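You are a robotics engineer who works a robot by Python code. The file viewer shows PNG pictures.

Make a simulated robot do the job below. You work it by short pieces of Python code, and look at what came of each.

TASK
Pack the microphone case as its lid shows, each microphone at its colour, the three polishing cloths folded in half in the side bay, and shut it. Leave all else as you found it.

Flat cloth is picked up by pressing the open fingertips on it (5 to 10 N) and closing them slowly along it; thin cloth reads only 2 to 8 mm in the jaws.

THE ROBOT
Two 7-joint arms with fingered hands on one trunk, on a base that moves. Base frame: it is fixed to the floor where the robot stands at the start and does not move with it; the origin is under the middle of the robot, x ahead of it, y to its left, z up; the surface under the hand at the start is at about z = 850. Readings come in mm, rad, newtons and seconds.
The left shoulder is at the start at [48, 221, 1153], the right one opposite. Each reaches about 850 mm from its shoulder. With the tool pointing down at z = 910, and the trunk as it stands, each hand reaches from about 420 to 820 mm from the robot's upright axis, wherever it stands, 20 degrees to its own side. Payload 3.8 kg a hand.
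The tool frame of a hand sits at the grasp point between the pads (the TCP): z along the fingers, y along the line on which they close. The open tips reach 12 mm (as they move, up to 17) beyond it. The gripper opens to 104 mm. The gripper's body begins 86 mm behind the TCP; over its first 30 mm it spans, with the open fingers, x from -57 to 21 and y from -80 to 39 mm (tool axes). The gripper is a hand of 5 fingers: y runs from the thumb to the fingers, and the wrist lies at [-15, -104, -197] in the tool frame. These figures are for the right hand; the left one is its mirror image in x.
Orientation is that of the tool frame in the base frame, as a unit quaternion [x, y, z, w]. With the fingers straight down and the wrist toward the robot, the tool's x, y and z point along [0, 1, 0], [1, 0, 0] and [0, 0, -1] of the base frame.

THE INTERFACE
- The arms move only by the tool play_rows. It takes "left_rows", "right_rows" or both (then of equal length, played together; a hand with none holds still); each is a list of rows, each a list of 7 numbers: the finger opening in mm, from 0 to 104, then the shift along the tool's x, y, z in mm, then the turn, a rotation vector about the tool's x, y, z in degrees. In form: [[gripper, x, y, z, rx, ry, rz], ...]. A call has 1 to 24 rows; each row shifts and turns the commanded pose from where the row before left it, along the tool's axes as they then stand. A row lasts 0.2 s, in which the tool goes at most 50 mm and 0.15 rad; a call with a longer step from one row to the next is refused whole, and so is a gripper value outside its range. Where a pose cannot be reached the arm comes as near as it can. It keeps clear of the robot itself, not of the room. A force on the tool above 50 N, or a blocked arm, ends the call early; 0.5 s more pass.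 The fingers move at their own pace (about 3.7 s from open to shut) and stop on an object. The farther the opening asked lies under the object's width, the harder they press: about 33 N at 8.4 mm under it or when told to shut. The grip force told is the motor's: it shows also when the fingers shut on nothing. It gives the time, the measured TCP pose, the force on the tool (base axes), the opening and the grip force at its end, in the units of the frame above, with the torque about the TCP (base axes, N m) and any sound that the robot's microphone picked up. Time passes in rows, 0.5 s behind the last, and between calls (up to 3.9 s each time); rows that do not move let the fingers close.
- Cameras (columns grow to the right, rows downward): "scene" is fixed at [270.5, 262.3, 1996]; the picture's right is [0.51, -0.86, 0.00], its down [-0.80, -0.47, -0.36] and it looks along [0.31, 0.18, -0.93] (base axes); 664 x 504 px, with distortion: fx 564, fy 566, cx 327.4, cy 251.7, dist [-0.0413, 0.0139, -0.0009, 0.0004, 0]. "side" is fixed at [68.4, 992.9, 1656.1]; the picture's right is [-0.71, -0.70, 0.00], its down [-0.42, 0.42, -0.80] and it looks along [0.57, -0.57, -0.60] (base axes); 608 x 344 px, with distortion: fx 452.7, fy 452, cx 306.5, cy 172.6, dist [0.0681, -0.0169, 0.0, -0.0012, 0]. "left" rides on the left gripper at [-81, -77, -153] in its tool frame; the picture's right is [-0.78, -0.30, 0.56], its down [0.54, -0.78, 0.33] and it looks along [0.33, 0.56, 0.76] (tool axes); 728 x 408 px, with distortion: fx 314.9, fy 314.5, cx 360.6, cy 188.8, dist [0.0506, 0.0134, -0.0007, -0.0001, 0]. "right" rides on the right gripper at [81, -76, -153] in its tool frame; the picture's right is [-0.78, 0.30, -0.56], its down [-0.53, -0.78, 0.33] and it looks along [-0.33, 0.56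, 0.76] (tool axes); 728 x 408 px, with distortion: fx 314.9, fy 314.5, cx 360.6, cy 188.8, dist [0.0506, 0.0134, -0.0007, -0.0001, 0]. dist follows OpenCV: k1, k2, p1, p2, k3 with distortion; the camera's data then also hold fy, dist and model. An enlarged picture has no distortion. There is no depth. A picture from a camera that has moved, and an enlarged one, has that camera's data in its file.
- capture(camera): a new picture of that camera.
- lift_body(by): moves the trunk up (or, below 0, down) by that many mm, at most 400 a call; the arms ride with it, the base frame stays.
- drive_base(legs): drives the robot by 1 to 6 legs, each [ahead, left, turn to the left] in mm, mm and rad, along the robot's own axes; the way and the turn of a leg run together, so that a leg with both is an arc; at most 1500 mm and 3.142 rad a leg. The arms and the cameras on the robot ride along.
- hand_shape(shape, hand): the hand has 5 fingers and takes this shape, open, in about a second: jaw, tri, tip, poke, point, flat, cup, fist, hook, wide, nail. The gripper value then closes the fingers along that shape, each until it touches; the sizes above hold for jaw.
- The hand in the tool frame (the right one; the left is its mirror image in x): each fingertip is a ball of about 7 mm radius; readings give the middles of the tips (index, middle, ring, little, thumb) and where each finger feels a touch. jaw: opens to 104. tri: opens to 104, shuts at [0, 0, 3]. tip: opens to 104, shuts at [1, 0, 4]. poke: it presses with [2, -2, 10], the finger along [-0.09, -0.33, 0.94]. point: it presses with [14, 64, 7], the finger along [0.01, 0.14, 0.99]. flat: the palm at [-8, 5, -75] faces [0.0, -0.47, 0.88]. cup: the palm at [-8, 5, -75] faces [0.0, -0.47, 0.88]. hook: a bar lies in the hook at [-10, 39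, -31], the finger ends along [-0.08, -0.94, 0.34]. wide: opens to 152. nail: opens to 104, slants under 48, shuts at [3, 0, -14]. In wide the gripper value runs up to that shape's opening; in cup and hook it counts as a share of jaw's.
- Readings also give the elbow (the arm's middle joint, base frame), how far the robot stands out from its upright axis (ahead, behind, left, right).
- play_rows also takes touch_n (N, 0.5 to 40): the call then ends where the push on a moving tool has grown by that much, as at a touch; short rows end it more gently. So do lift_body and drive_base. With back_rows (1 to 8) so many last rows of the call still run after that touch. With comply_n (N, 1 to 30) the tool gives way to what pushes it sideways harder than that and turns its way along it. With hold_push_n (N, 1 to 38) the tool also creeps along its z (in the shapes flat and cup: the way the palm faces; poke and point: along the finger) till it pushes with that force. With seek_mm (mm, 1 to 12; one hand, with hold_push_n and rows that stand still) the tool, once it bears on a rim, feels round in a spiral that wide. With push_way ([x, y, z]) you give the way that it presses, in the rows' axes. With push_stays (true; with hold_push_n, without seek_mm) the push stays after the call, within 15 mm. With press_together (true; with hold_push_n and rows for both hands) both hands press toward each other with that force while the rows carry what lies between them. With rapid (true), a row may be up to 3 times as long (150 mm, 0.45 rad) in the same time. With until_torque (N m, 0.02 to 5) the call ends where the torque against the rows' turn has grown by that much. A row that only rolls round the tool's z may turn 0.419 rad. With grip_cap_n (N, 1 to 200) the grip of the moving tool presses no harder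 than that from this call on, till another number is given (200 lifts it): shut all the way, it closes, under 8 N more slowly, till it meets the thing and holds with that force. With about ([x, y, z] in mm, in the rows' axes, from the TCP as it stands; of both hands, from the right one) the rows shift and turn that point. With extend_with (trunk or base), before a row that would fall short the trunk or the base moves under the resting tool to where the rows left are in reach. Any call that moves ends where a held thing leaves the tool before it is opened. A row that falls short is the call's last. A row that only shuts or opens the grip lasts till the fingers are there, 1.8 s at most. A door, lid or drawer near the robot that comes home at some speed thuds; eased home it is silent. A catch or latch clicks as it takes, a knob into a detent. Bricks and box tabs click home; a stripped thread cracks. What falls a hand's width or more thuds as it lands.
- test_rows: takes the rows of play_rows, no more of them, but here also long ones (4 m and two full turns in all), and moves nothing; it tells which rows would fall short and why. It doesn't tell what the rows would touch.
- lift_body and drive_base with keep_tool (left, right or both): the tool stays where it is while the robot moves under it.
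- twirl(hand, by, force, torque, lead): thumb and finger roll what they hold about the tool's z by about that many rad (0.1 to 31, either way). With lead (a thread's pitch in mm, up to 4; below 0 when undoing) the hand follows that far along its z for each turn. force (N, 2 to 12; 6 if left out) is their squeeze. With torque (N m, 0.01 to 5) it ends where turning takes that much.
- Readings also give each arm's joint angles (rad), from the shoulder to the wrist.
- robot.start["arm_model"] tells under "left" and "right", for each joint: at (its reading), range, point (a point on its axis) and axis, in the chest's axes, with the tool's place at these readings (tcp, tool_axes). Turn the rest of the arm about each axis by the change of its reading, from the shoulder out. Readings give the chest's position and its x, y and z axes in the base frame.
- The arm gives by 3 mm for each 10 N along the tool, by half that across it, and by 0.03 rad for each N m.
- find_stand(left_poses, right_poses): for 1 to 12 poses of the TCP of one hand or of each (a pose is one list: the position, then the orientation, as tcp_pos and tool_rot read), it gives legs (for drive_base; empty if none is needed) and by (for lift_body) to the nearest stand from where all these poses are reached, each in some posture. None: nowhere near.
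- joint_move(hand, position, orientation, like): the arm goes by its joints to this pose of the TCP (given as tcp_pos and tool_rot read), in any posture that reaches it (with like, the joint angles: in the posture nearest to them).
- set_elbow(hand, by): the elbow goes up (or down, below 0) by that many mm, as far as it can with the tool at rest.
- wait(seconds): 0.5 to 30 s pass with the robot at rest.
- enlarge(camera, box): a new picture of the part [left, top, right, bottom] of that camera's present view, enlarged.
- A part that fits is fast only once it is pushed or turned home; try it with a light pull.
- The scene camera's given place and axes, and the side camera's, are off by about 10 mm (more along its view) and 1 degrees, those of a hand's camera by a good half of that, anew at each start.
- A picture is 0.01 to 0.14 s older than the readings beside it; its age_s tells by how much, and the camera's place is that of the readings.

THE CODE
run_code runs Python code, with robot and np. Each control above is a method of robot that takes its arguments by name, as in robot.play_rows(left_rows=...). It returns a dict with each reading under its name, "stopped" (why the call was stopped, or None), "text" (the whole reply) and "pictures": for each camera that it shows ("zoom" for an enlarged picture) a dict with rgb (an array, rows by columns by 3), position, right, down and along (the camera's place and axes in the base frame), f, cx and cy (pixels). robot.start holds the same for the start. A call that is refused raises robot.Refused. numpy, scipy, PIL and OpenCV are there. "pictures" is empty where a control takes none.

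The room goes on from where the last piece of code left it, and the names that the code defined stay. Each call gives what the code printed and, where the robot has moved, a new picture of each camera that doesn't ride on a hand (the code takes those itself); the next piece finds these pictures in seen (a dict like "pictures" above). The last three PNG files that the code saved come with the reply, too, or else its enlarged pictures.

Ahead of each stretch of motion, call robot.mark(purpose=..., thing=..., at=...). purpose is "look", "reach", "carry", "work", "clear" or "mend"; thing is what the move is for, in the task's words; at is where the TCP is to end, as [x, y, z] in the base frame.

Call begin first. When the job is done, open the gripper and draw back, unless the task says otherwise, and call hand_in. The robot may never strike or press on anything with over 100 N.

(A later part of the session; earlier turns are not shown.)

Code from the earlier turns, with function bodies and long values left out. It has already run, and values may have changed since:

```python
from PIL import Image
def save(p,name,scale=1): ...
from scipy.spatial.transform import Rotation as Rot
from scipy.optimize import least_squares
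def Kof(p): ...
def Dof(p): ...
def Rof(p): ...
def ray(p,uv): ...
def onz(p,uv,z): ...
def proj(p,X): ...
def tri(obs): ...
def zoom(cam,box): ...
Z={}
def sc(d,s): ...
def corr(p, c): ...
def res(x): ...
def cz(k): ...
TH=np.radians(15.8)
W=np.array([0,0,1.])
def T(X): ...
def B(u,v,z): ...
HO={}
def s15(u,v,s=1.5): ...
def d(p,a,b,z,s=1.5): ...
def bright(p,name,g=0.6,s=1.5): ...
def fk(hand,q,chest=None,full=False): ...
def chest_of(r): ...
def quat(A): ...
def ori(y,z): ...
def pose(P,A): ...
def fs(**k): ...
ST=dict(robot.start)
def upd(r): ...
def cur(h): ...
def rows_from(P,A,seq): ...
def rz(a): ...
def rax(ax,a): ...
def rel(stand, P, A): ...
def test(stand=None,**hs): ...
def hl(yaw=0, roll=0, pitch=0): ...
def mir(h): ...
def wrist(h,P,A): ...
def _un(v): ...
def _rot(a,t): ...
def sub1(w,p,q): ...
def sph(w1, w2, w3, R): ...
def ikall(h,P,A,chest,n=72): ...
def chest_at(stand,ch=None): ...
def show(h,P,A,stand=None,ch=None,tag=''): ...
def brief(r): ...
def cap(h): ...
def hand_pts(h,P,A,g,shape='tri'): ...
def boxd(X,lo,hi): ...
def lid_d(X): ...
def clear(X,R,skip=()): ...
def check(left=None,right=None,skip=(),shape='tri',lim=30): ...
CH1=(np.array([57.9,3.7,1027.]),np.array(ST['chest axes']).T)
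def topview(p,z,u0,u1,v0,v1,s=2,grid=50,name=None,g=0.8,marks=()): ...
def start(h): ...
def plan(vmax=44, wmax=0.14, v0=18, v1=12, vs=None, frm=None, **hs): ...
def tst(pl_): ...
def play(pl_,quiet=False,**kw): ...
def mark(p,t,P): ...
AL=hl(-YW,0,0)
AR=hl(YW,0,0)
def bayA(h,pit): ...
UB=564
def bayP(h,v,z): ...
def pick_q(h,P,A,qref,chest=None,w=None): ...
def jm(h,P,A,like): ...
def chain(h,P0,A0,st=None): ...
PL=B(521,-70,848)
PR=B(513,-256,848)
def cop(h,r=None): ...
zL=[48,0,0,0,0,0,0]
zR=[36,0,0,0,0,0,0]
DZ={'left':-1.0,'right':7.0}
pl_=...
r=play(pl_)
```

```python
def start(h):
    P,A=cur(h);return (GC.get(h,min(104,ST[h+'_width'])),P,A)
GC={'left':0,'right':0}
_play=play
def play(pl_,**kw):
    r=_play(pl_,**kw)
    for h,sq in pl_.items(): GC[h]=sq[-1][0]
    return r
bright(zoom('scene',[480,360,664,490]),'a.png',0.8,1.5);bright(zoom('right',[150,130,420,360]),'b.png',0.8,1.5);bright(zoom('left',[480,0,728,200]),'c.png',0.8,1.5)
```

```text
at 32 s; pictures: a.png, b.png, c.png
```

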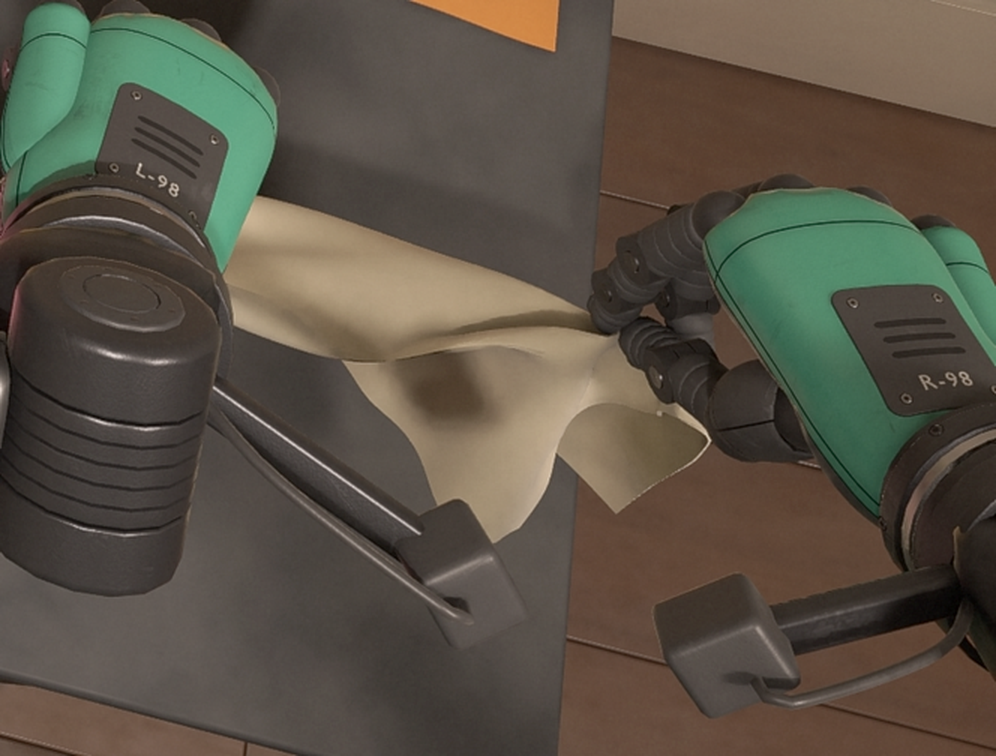

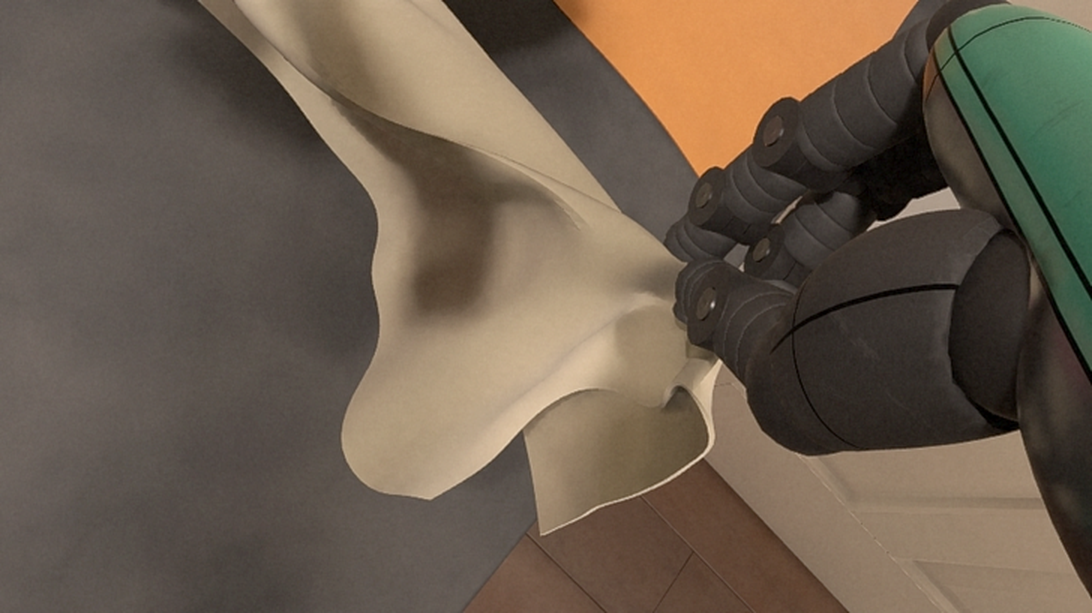

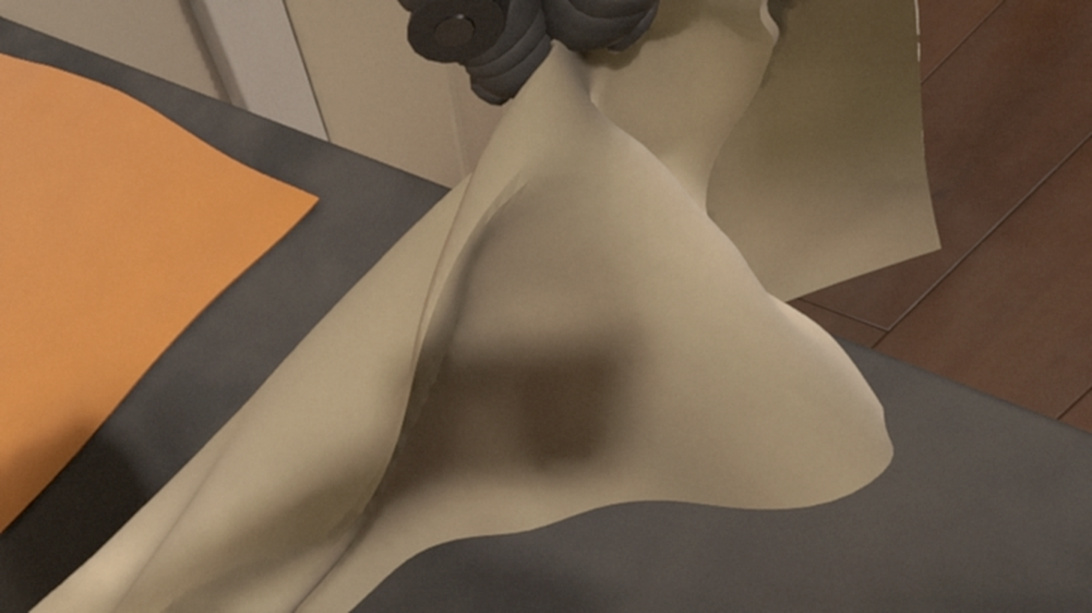

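```python
def stand_now():
    x,y,hd=ST['robot x, y, heading'];t=T([x,y,0]);return (t[0],t[1],np.degrees(hd-TH))
def leg_to(st,frm=None):
    a=frm or stand_now();dth=np.radians(st[2]-a[2]);dl=(rz(-a[2])@np.array([st[0]-a[0],st[1]-a[1],0]))[:2]
    if abs(dth)<1e-4: return [float(dl[0]),float(dl[1]),0.0]
    M=np.array([[np.sin(dth),-(1-np.cos(dth))],[1-np.cos(dth),np.sin(dth)]])/dth;l=np.linalg.solve(M,dl);return [float(l[0]),float(l[1]),float(dth)]
def arc(leg,frm=None,n=15):
    a=frm or stand_now();o=[]
    for t in np.linspace(0,1,n):
        th=leg[2]*t
        M=np.eye(2)*t if abs(leg[2])<1e-6 else np.array([[np.sin(th),-(1-np.cos(th))],[1-np.cos(th),np.sin(th)]])/leg[2]
        dd=rz(a[2])[:2,:2]@M@np.array(leg[:2]);o.append((a[0]+dd[0],a[1]+dd[1],a[2]+np.degrees(th)))
    return o
def ride(st,P,A,frm=None):
    a=frm or stand_now();R_=rz(st[2]-a[2]);return B(st[0],st[1],0)+R_@(P-B(a[0],a[1],0)),R_@A
OUT=np.array([(240,0),(235,120),(225,185),(170,295),(55,295),(-150,270),(-320,120)],float);OUT=np.r_[OUT,OUT*[1,-1]]
def sweep(st,hs,frm=None,g=0):
    lg=leg_to(st,frm);ar=arc(lg,frm);print('leg',np.round(lg,2))
    print(check(**{h:[(g,)+ride(s_,P,A,frm) for s_ in ar] for h,(P,A) in hs.items()},lim=80))
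    pts=np.concatenate([OUT@rz(s_[2])[:2,:2].T+s_[:2] for s_ in ar]);print('base max v',pts[:,1].max().round(),'to leg',np.linalg.norm(pts-[413,-256],axis=1).min().round())
    return lg
print(stand_now())
BAYST=(140,255,56)
sweep(BAYST,{'left':(B(521,-70,1075),AL),'right':(B(517,-256,1082),AR)})
HS=93
def bayP(h,v,z,du=0): return B(UB+du+(-HS if h=='left' else HS),v,z+DZ[h])
LAY=[(715,1030,-8),(705,990,-5),(682,962,-3),(690,940,0),(725,905,0),(762,884,0),(755,1000,0)]
for v,z,pit in LAY:
    for h in('left','right'): show(h,bayP(h,v,z),bayA(h,pit),BAYST,CH1)
    print(check([(15,bayP('left',v,z),bayA('left',pit))],[(15,bayP('right',v,z)-W*7,bayA('right',pit))]))
r=test(stand=BAYST,**{h:[(0,bayP(h,v,z),bayA(h,pit)) for v,z,pit in LAY] for h in('left','right')});print(r['text'][:400])
```

```text
(np.float64(-1.1036587134030538), np.float64(-3.5329785513542986), np.float64(-16.086478897565414))
leg [236.1 208.3   1.3]
{'self': (19, 0), 'r:lid': (37, 10)}
base max v 561.0 to leg 122.0
 left d=481 | br1 n=15 mg=0.39 q=[ 2.5  0.2 -1.7  1.6  1.4 -1.6  1.6] E=[ 107.  673. 1191.] | br-1 n=15 mg=0.39 q=[ 2.5  0.2 -1.7  1.6 -1.7  1.6 -1.6] E=[ 107.  673. 1191.]
 right d=542 | br1 n=46 mg=0.40 q=[ 2.5  0.7 -2.   1.2 -0.8  1.   2.6] E=[ 624.  280. 1152.] | br-1 n=45 mg=0.77 q=[ 2.2  0.8 -1.5  1.2  1.9 -1.2 -0.4] E=[ 645.  295. 1091.]
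{'r:lid': (2, 0), 'self': (19, 0)}
 left d=468 | br1 n=16 mg=0.42 q=[ 2.5  0.2 -1.8  1.6  1.5 -1.5  1.6] E=[ 107.  674. 1189.] | br-1 n=16 mg=0.42 q=[ 2.5  0.2 -1.8  1.6 -1.7  1.5 -1.5] E=[ 107.  674. 1189.]
 right d=530 | br1 n=41 mg=0.38 q=[ 2.5  0.7 -2.1  1.3 -0.8  1.   2.6] E=[ 631.  274. 1143.] | br-1 n=41 mg=0.80 q=[ 2.1  0.8 -1.5  1.3  1.9 -1.2 -0.4] E=[ 651.  286. 1076.]
{'r:lid': (12, 0), 'self': (19, 0)}
 left d=456 | br1 n=16 mg=0.45 q=[ 2.5  0.2 -1.8  1.7  1.5 -1.5  1.7] E=[ 114.  676. 1183.] | br-1 n=16 mg=0.45 q=[ 2.5  0.2 -1.8  1.7 -1.6  1.5 -1.4] E=[ 114.  676. 1183.]
 right d=511 | br1 n=41 mg=0.37 q=[ 2.5  0.8 -2.1  1.4 -0.8  1.   2.6] E=[ 638.  254. 1137.] | br-1 n=41 mg=0.81 q=[ 2.1  0.9 -1.5  1.4  1.9 -1.2 -0.4] E=[ 659.  265. 1064.]
{'l:div': (28, 0), 'r:div': (29, 0), 'r:lid': (26, 0), 'self': (19, 0)}
 left d=456 | br1 n=18 mg=0.51 q=[ 2.5  0.2 -1.8  1.7  1.5 -1.5  1.7] E=[ 112.  688. 1167.] | br-1 n=18 mg=0.51 q=[ 2.5  0.2 -1.8  1.7 -1.7  1.5 -1.4] E=[ 112.  688. 1167.]
 right d=520 | br1 n=40 mg=0.36 q=[ 2.5  0.8 -2.1  1.4 -0.9  1.   2.6] E=[ 637.  272. 1131.] | br-1 n=40 mg=0.80 q=[ 2.2  0.8 -1.6  1.4  2.  -1.2 -0.4] E=[ 654.  276. 1074.]
{'l:foam': (20, 0), 'l:div': (16, 0), 'r:foam': (20, 0), 'r:div': (16, 0), 'self': (19, 0)}
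 left d=460 | br1 n=22 mg=0.57 q=[ 2.4  0.3 -1.9  1.7  1.4 -1.4  1.7] E=[ 108.  701. 1149.] | br-1 n=22 mg=0.57 q=[ 2.4  0.3 -1.9  1.7 -1.7  1.4 -1.5] E=[ 108.  701. 1149.]
 right d=539 | br1 n=41 mg=0.39 q=[ 2.4  0.7 -2.1  1.2 -0.8  0.9  2.6] E=[ 633.  308. 1115.] | br-1 n=47 mg=0.88 q=[ 2.1  0.7 -1.6  1.2  1.9 -1.1 -0.4] E=[ 647.  308. 1063.]
{'l:rimN': (20, 0), 'r:rimF': (21, 0), 'r:lid': (23, 0), 'self': (19, 0)}
 left d=471 | br1 n=28 mg=0.61 q=[ 2.4  0.3 -1.9  1.6  1.4 -1.3  1.6] E=[ 105.  708. 1138.] | br-1 n=27 mg=0.61 q=[ 2.4  0.3 -1.9  1.6 -1.8  1.3 -1.5] E=[ 105.  708. 1138.]
 right d=565 | br1 n=38 mg=0.44 q=[ 2.2  0.5 -2.   1.1 -0.8  0.9  2.6] E=[ 621.  347. 1098.] | br-1 n=44 mg=0.92 q=[ 2.   0.6 -1.6  1.1  1.9 -1.1 -0.5] E=[ 632.  347. 1054.]
{'l:table': (21, 0), 'l:rimL': (2, 0), 'l:rimN': (3, 0), 'l:floor': (14, 0), 'r:table': (22, 0), 'r:rimL': (2, 0), 'r:rimF': (5, 0), 'r:floor': (15, 0), 'r:lid': (18, 0), 'self': (19, 0)}
 left d=498 | br1 n=19 mg=0.49 q=[ 2.5  0.3 -1.8  1.5  1.5 -1.5  1.5] E=[  99.  690. 1173.] | br-1 n=19 mg=0.49 q=[ 2.5  0.3 -1.8  1.5 -1.6  1.5 -1.7] E=[  99.  690. 1173.]
 right d=586 | br1 n=44 mg=0.46 q=[ 2.4  0.5 -2.1  0.9 -0.7  1.2  2.5] E=[ 596.  353. 1145.] | br-1 n=49 mg=0.71 q=[ 2.3  0.5 -1.7  0.9  2.1 -1.3 -0.5] E=[ 611.  357. 1112.]
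{'r:lid': (4, 0), 'self': (19, 0)}
every row is in reach
left fingertips at the last pose, as now bent (base frame): [[601.0, -11.0, 996.0], [587.0, 5.0, 1000.0], [589.0, 21.0, 1064.0], [584.0, 32.0, 1069.0], [591.0, -5.0, 998.0]]
right fingertips at the last pose, as now bent (base frame): [[701.0, -142.0, 1000.0], [709.0, -163.0, 1006.0], [718.0, -177.0, 1071.0], [727.0, -185.0, 1076.0], [699.0, -153.0, 1007.0]]
at 32 s; pictures: scene, side
```

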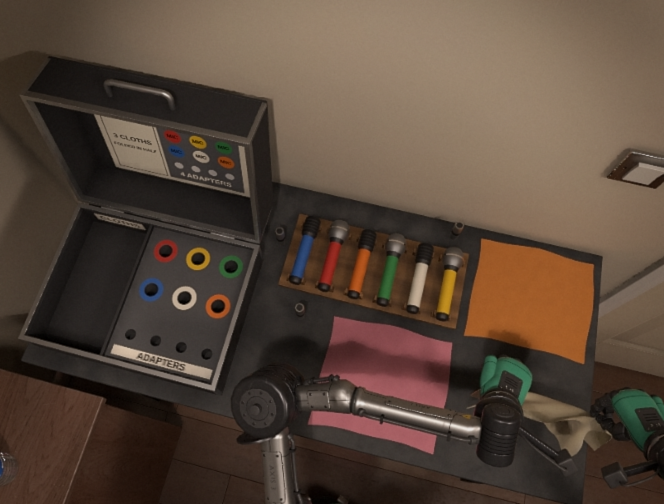

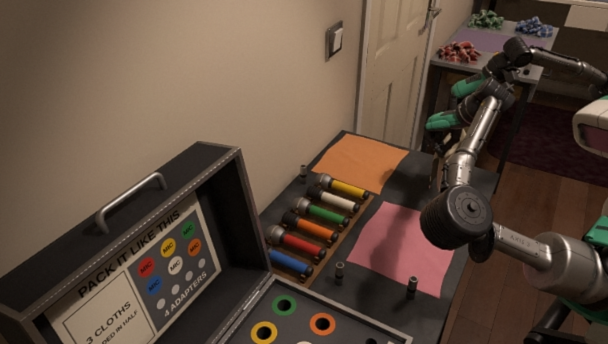

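```python
mark('carry','cream polishing cloth',bayP('left',755,885))
r=play(plan(vmax=25,v0=10,left=[(0,B(512,-69,1068),AL)],right=[(0,B(507,-257,1075),AR)]))
lg=leg_to(BAYST)
r=robot.drive_base(legs=[lg]);brief(r);print(stand_now(),r['stands out'],r['text'][-200:])
bright(cap('left'),'a.png',0.8,1.5);bright(cap('right'),'b.png',0.8,1.5)
```

```text
t=32.8 stopped=None
 left: T=[ 512.   -69.4 1067.9] w=0.0 gf=32.7 F=[ 0.  -0.3 -0.3] q=[2.428, 0.668, -1.421, 1.854, 1.525, -1.667, 1.162] E=[ 397.5  281.4 1146.9]
 right: T=[ 506.  -257.9 1074.3] w=0.0 gf=32.8 F=[-0.2  0.6 -0.3] q=[2.342, 0.791, -1.4, 1.665, 1.723, -1.424, 0.384] E=[ 174.6 -473.5 1119.9]
  err left [ 0.  -0.4 -0.1] 0.3
  err right [-1.  -0.9 -0.7] 0.3
["left joints allow a turn about the tool's z of: [2.443, -1.745]", "right joints allow a turn about the tool's z of: [2.269, -1.571]"]
t=36.6 stopped=stopped in leg 1: the held thing left the tool; the commanded pose is now the measured one
 left: T=[ 509.8  529.7 1066.8] w=0.0 gf=32.6 F=[-0.1  0.4 -0.2] q=[2.426, 0.668, -1.421, 1.855, 1.525, -1.667, 1.162] E=[ 163.3  657.4 1147. ]
 right: T=[ 653.2  407.4 1074.4] w=0.0 gf=33.5 F=[0.2 0.3 0. ] q=[2.342, 0.791, -1.398, 1.663, 1.723, -1.426, 0.384] E=[ 616.1   13.9 1120. ]
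(np.float64(136.4497127562733), np.float64(169.6574368801159), np.float64(35.76620156177409)) [610.0, 380.0, 440.0, 480.0]  248.5, 1026.9]
chest axes: [[0.5916, 0.7456, -0.3066], [-0.7834, 0.6215, -0.0002], [0.1904, 0.2403, 0.9519]]
stopped in leg 1: the held thing left the tool; the commanded pose is now the measured one
at 38 s; pictures: scene, side, a.png, b.png
```

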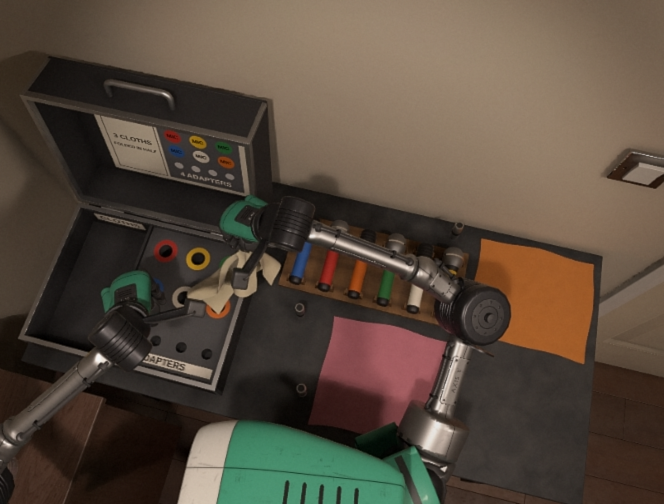

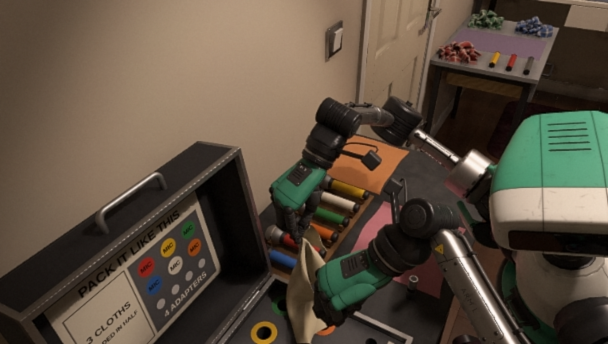

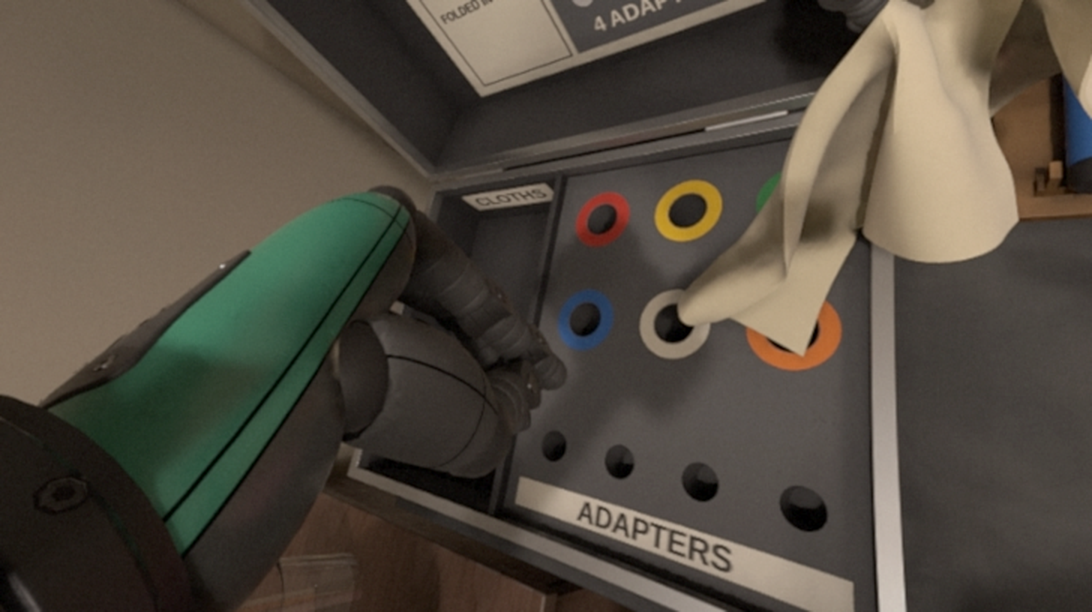

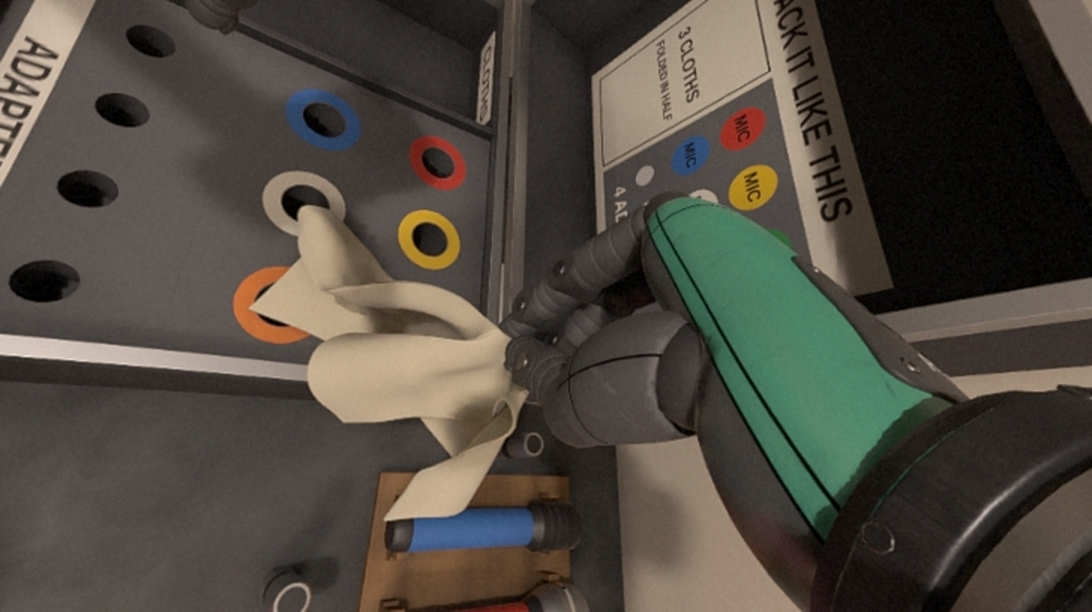

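```python
print(ST['left_fingertips'],ST['right_fingertips'])
Z['l0_3']=zoom('left',[420,0,728,270]);Z['r0_3']=zoom('right',[140,110,400,360]);Z['sc_3']=zoom('scene',[165,215,300,330]);Z['sd_3']=zoom('side',[240,210,380,344])
bright(Z['l0_3'],'a.png',0.8,1.8);bright(Z['r0_3'],'b.png',0.8,1.8)
A_=Image.fromarray(Z['sc_3']['rgb']);B_=Image.fromarray(Z['sd_3']['rgb']);I=Image.new('RGB',(664+608,504));I.paste(A_,(0,0));I.paste(B_,(664,0));I.save('c.png')
```

```text
[[-3.1, -2.8, 1.9], [12.1, -15.1, -8.9], [25.0, -3.6, -64.9], [37.8, -5.0, -69.7], [3.5, 0.5, -2.7]] [[9.8, 11.2, 5.9], [-10.2, -3.4, -0.2], [-23.8, -5.7, -64.9], [-37.0, -6.4, -69.5], [3.7, 2.7, 0.0]]
at 39 s; pictures: a.png, b.png, c.png
```

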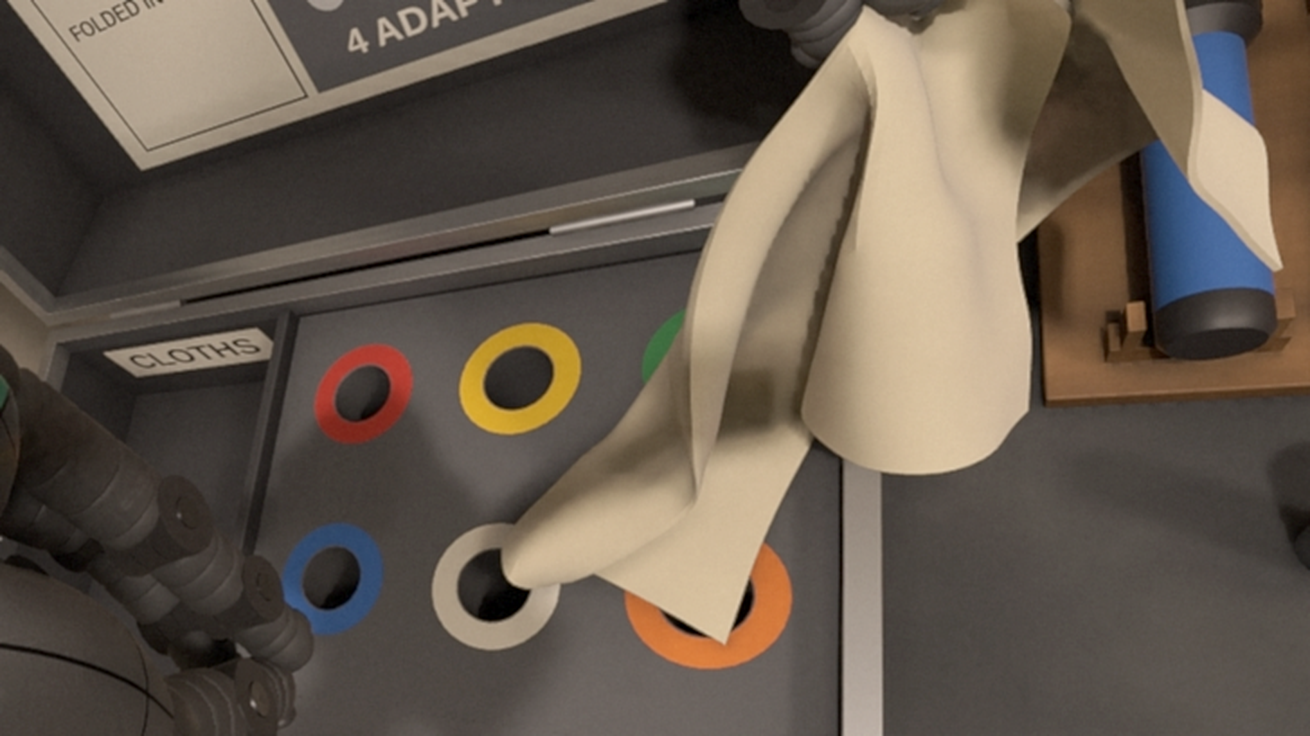

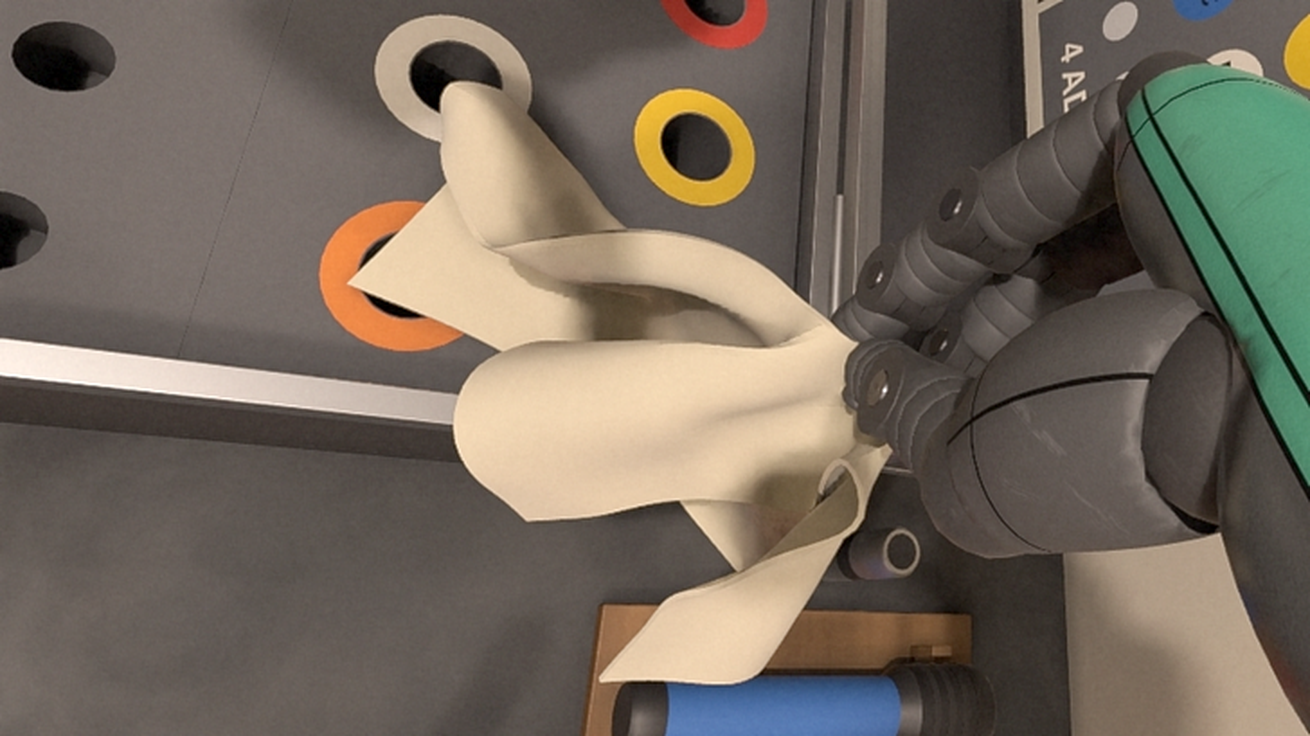

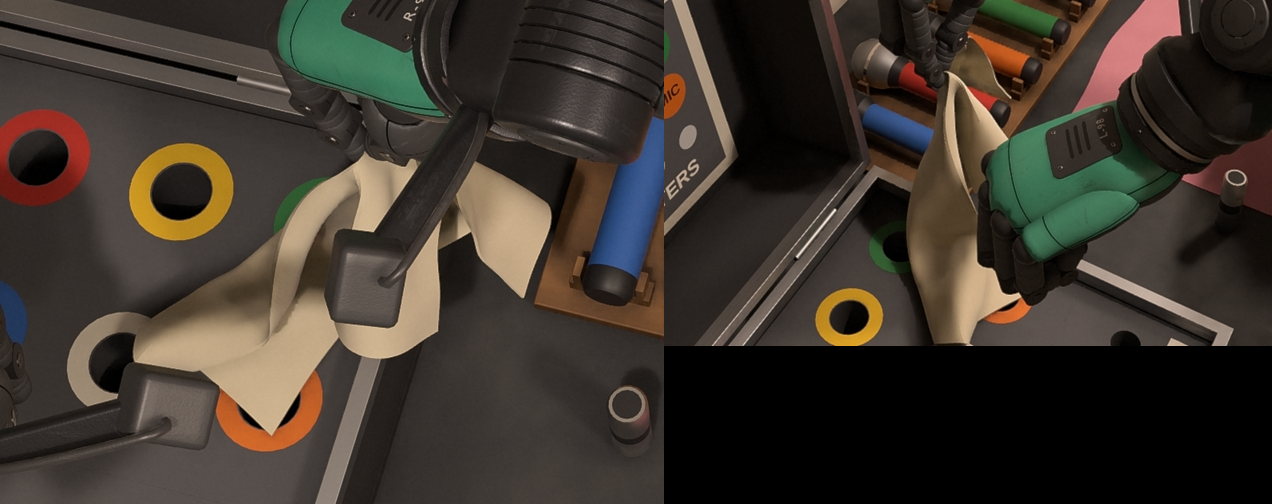

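```python
pl=cz('l0_3');pr=cz('r0_3');pc=cz('sc_3')
def t3(*o):
    X,e=tri(o);print(T(X),e);return X
print('rings');t3((pl,s15(518,378,1.8)),(pr,s15(695,147,1.8)));print(T(onz(pl,s15(518,378,1.8),915.4)),T(onz(pr,s15(695,147,1.8),915.4)),T(onz(pc,(181,191),915.4)))
print('FR');FRc=t3((pl,s15(1280,268,1.8)),(pr,s15(601,680,1.8)),(pc,(527,298)))
print('NR');NRc=t3((pl,s15(1028,410,1.8)),(pr,s15(527,520,1.8)),(pc,(438,332)))
print('NL');NLc=t3((pl,s15(725,642,1.8)),(pr,s15(348,285,1.8)),(pc,(272,435)))
print('tip');t3((pl,s15(505,565,1.8)),(pr,s15(455,83,1.8)),(pc,(134,350)))
print('crease');t3((pl,s15(697,502,1.8)),(pr,s15(497,248,1.8)),(pc,(270,338)))
print('flap2');t3((pl,s15(1263,140,1.8)),(pr,s15(757,678,1.8)),(pc,(551,210)))
print('flap3');t3((pl,s15(1190,185,1.8)),(pr,s15(675,592,1.8)),(pc,(480,245)))
bright(cap('scene'),'a.png',0.7,1.6)
```

```text
rings
[650.5 531.2 928.1] [1.0, 1.0]
[658.3 537.1 915.4] [654.1 537.1 915.4] [658.6 535.5 915.4]
FR
[625.  353.8 989.2] [1.6, 3.1, 2.0]
NR
[606.3 390.2 969.8] [1.1, 2.4, 2.0]
NL
[554.6 456.1 927.5] [1.6, 1.0, 1.5]
tip
[568.9 517.  954.2] [1.2, 3.4, 2.5]
crease
[585.4 459.5 970.4] [1.1, 1.2, 2.3]
flap2
[666.9 353.5 979.9] [3.3, 1.6, 3.4]
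flap3
[ 631.   372.5 1017.4] [1.5, 3.9, 4.2]
at 39 s; pictures: a.png
```

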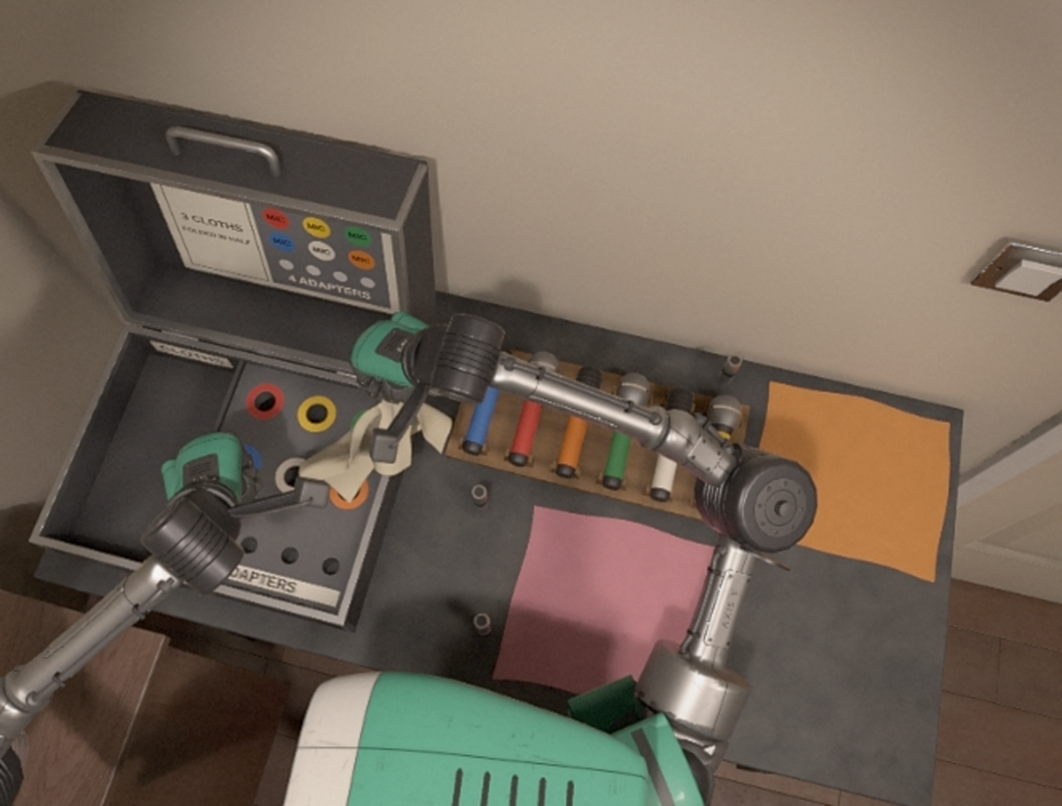

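```python
Z['l0_4']=zoom('left',[435,160,565,250]);Z['r0_4']=zoom('right',[155,125,295,230]);Z['sc_4']=zoom('scene',[175,270,240,320]);Z['sd_4']=zoom('side',[270,280,345,344])
def con(p,name,s=1.5,lo=40,hi=210):
    q=dict(p);q['rgb']=(np.clip((p['rgb'].astype(float)-lo)/(hi-lo),0,1)*255).astype(np.uint8);save(q,name,s)
con(Z['l0_4'],'a.png');con(Z['r0_4'],'b.png')
I=Image.new('RGB',(664+608,504));I.paste(Image.fromarray(Z['sc_4']['rgb']),(0,0));I.paste(Image.fromarray(Z['sd_4']['rgb']),(664,0));I.save('c.png')
```

```text
at 39 s; pictures: a.png, b.png, c.png
```

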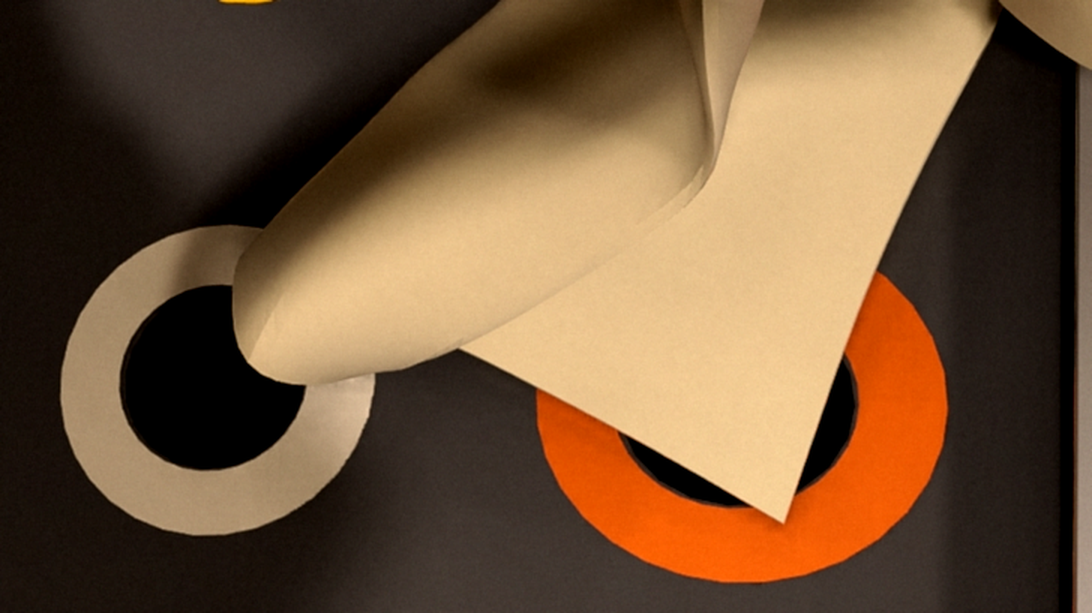

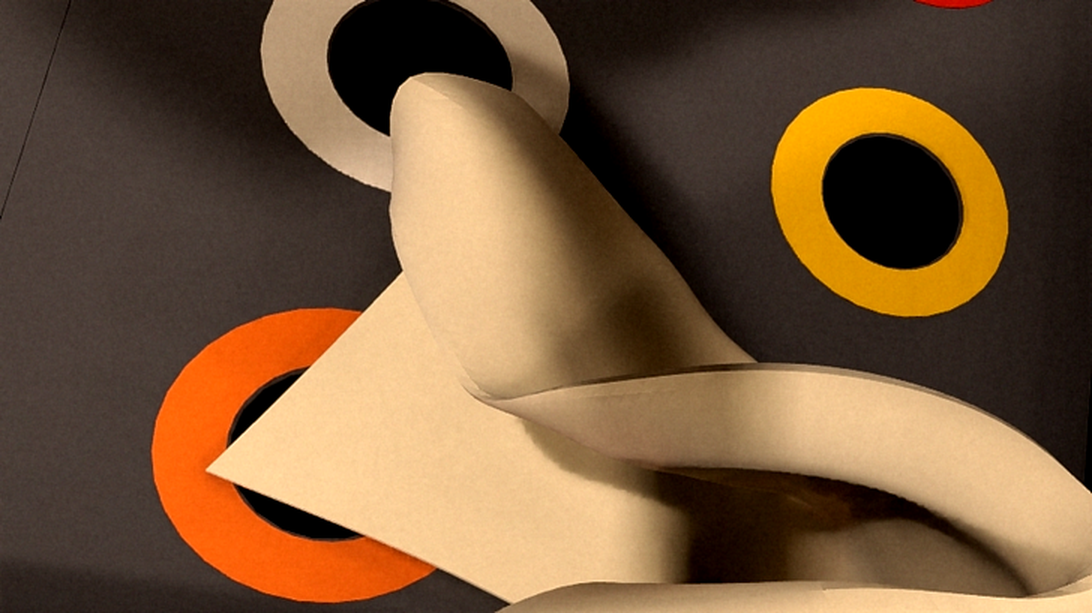

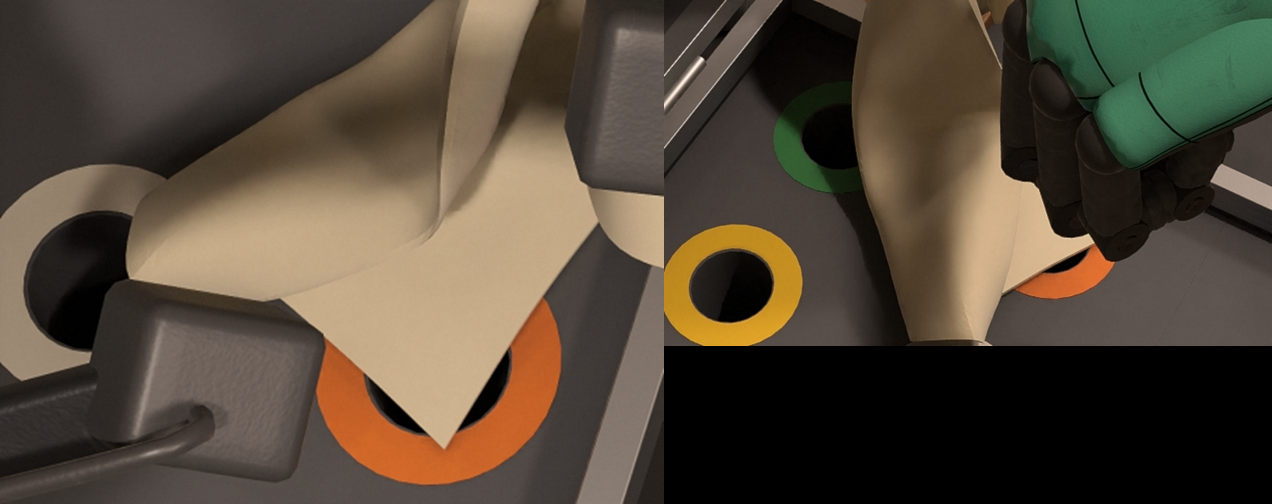

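```python
def refine(p,obs,sp=4.,sr=0.3):
    # small pose correction of a picture from known points
    def f(c): return np.r_[((proj(corr(p,c),[o[0] for o in obs]).reshape(-1,2)-np.array([o[1] for o in obs]))/(p['f']/700)).ravel(),c[:3]/sp,c[3:]/sr]
    s_=least_squares(f,np.zeros(6));q=corr(p,s_.x);print('shift',T(q['position']-p['position']),np.round(s_.x[3:],2),'res',np.abs(s_.fun[:-6]).max().round(1));return q
pl3=refine(cz('l0_3'),[(HO['yellow'],s15(518,378,1.8)),(HO['red'],s15(362,394,1.8)),(HO['blue'],s15(331,577,1.8)),(HO['white'],s15(495,586,1.8))])
pr3=refine(cz('r0_3'),[(HO['yellow'],s15(695,147,1.8)),(HO['white'],s15(454,76,1.8)),(HO['h3'],s15(64,57,1.8)),(HO['orange'],s15(405,276,1.8))])
def same(pz,pref):
    q=dict(pz)
    for k in('position','right','down','along'): q[k]=pref[k]
    return q
pl4=same(Z['l0_4'],pl3);pr4=same(Z['r0_4'],pr3);pc4=cz('sc_4');ps4=cz('sd_4')
print('tip');t3((pl4,s15(251,361)),(pr4,s15(412,77)),(pc4,(130,278)),(ps4,(980-664,343)))
print('tip far');t3((pl4,s15(236,268)),(pr4,s15(510,91)),(pc4,(137,205)),(ps4,(910-664,342)))
print('crease');t3((pl4,s15(708,178)),(pr4,s15(497,402)),(pc4,(437,230)))
print('NL');t3((pl4,s15(784,523)),(pr4,s15(206,470)),(pc4,(445,448)))
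print('side ray',[T(onz(ps4,(300,250),z)) for z in (935,945,955)])
```

```text
shift [ 1.  -0.  -0.7] [-0.   0.1  0.1] res 1.2
shift [ 5.7 -1.2  2.7] [-0.2 -0.3 -0.1] res 2.3
tip
[570.4 522.7 934. ] [0.3, 1.3, 0.3, 1.8]
tip far
[587.9 529.5 926.5] [1.2, 0.9, 1.1, 3.0]
crease
[590.2 463.1 954.9] [0.6, 1.4, 0.8]
NL
[558.  458.6 913. ] [0.1, 0.3, 0.1]
side ray [array([590.1, 495.5, 935. ]), array([586.6, 501.6, 945. ]), array([583.2, 507.6, 955. ])]
at 39 s; pictures: none, as the robot has not moved
```

```python
Z['l0_5']=zoom('left',[640,0,728,110]);Z['r0_5']=zoom('right',[225,250,365,355]);Z['sc_5']=zoom('scene',[235,235,295,290]);Z['sd_5']=zoom('side',[290,205,340,260])
con(Z['l0_5'],'a.png',lo=20,hi=230);con(Z['r0_5'],'b.png',lo=20,hi=230)
I=Image.new('RGB',(664+608,504));I.paste(Image.fromarray(Z['sc_5']['rgb']),(0,0));I.paste(Image.fromarray(Z['sd_5']['rgb']),(664,0));I.save('c.png')
```

```text
at 39 s; pictures: a.png, b.png, c.png
```

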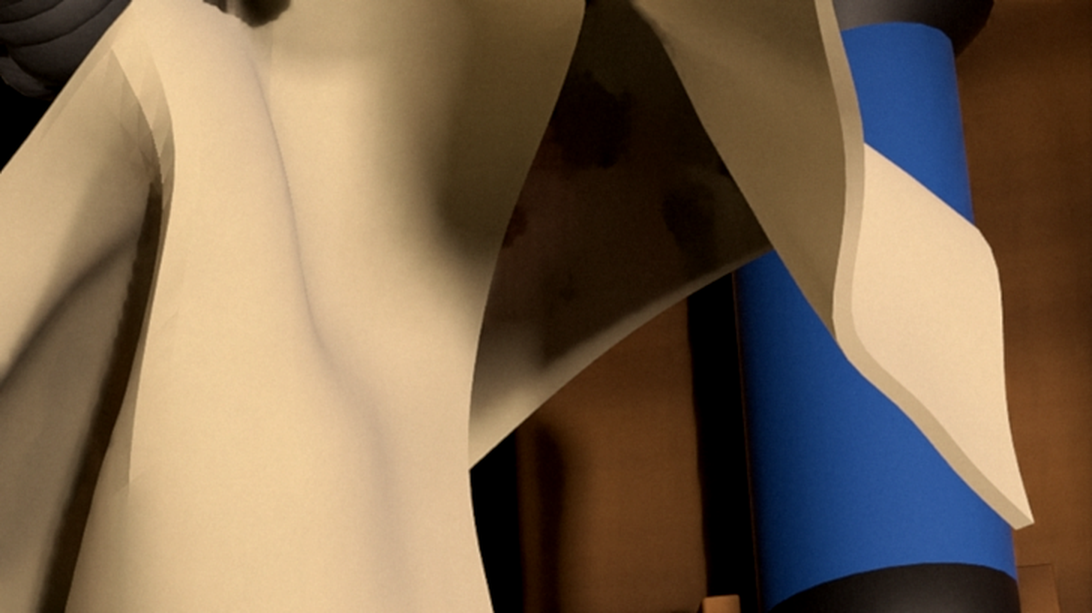

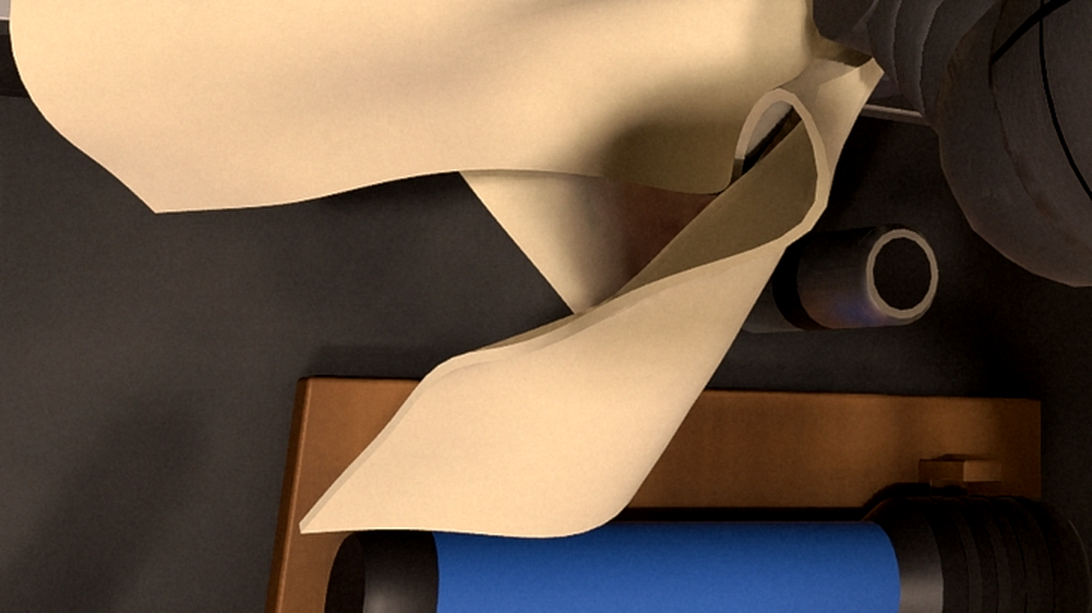

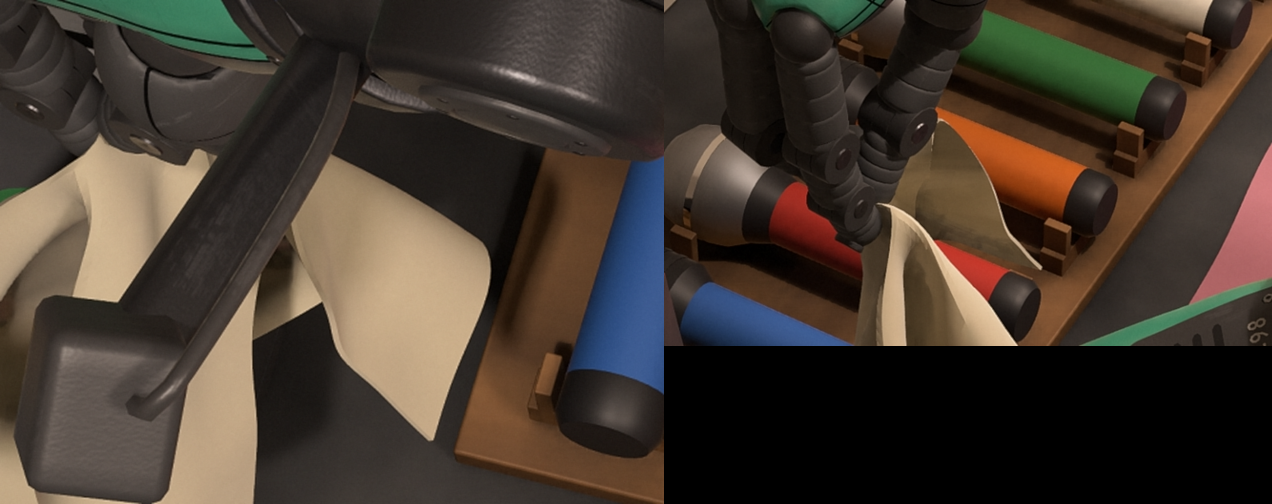

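```python
pl5=same(Z['l0_5'],pl3);pr5=same(Z['r0_5'],pr3);pc5=cz('sc_5');ps5=cz('sd_5')
c0=t3((pl5,s15(1025,526)),(pr5,s15(302,530)),(pc5,(433,440)),(ps5,(1041-664,268)))
c1=t3((pl5,s15(845,345)),(pr5,s15(445,362)),(pc5,(340,352)))
c2=t3((pl5,s15(995,250)),(pr5,s15(610,520)),(pc5,(490,255)))
t3((pl5,s15(845,345)),(pr5,s15(445,362)),(ps5,(1003-664,218)))
n=_un(np.cross(c1-c0,c2-c0));print('normal',T(n),np.linalg.norm(c1-c0),np.linalg.norm(c2-c0))
print('NR');t3((pr5,s15(156,212)),(pl3,s15(1028,410,1.8)),(cz('sc_3'),(438,332)))
```

```text
[625.8 353.3 991.7] [0.9, 1.0, 0.5, 0.5]
[ 630.6  370.9 1019. ] [1.1, 1.2, 0.6]
[668.3 352.7 981.1] [4.6, 2.1, 2.7]
[ 629.3  370.7 1024.6] [3.1, 0.5, 2.7]
normal [-0.1  0.8 -0.5] 32.845555922926565 43.76058632591084
NR
[609.8 389.6 964.7] [0.7, 0.1, 0.8]
at 39 s; pictures: none, as the robot has not moved
```

```python
AG=ori(B(-0.1,0.88,-0.45),B(0.92,0.12,-0.38));PG=B(646,360,1000)
pre=PG-AG[:,2]*55
g0,P0,A0=start('left')
def slerp(A,Bm,t): return A@Rot.from_rotvec(Rot.from_matrix(A.T@Bm).as_rotvec()*t).as_matrix()
GC['left']=100
pl_=plan(vmax=30,wmax=0.12,v1=8,left=[(50,B(510,450,1062),slerp(A0,AG,0.45)),(27,B(535,362,1045),slerp(A0,AG,0.9)),(27,pre,AG)])
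print(check(left=pl_['left'],right=[start('right')]*len(pl_['left'])));ok=tst(pl_)
show('left',PG,AG)
if ok:
    mark('mend','cream polishing cloth',PG)
    r=upd(robot.hand_shape(shape='tip',hand='left'));print(r['stopped'],r['left_fingertips'])
    r=play(pl_);print(r['left_fingertips'],r['right_fingertips'])
    Z['l0_6']=zoom('left',[260,110,540,330]);con(Z['l0_6'],'a.png',lo=0,hi=230)
    Z['sc_6']=zoom('scene',[205,225,315,335]);con(Z['sc_6'],'b.png',lo=0,hi=230)
    Z['r0_6']=zoom('right',[150,190,400,380]);con(Z['r0_6'],'c.png',lo=0,hi=230)
```

```text
{'self': (19, 2)}
18 rows: left hand would fall short: row 8, 9, 10, 11, 12, 13, 14, 15, 16, 17, 18 (row 8: the arm would meet the robot's body; short by 4.0 mm and 0.035 rad; another posture of the arm reaches the last pose; with extend_with the robot looks for a place from which the rows are in reach)
 left d=446 | br1 n=13 mg=0.31 q=[ 2.5 -0.1 -1.8  1.7  1.3 -1.6 -2.6] E=[ 307.  499. 1186.] | br-1 n=13 mg=0.31 q=[ 2.5 -0.1 -1.8  1.7 -1.9  1.6  0.5] E=[ 307.  499. 1186.]
at 39 s; pictures: scene, side
```

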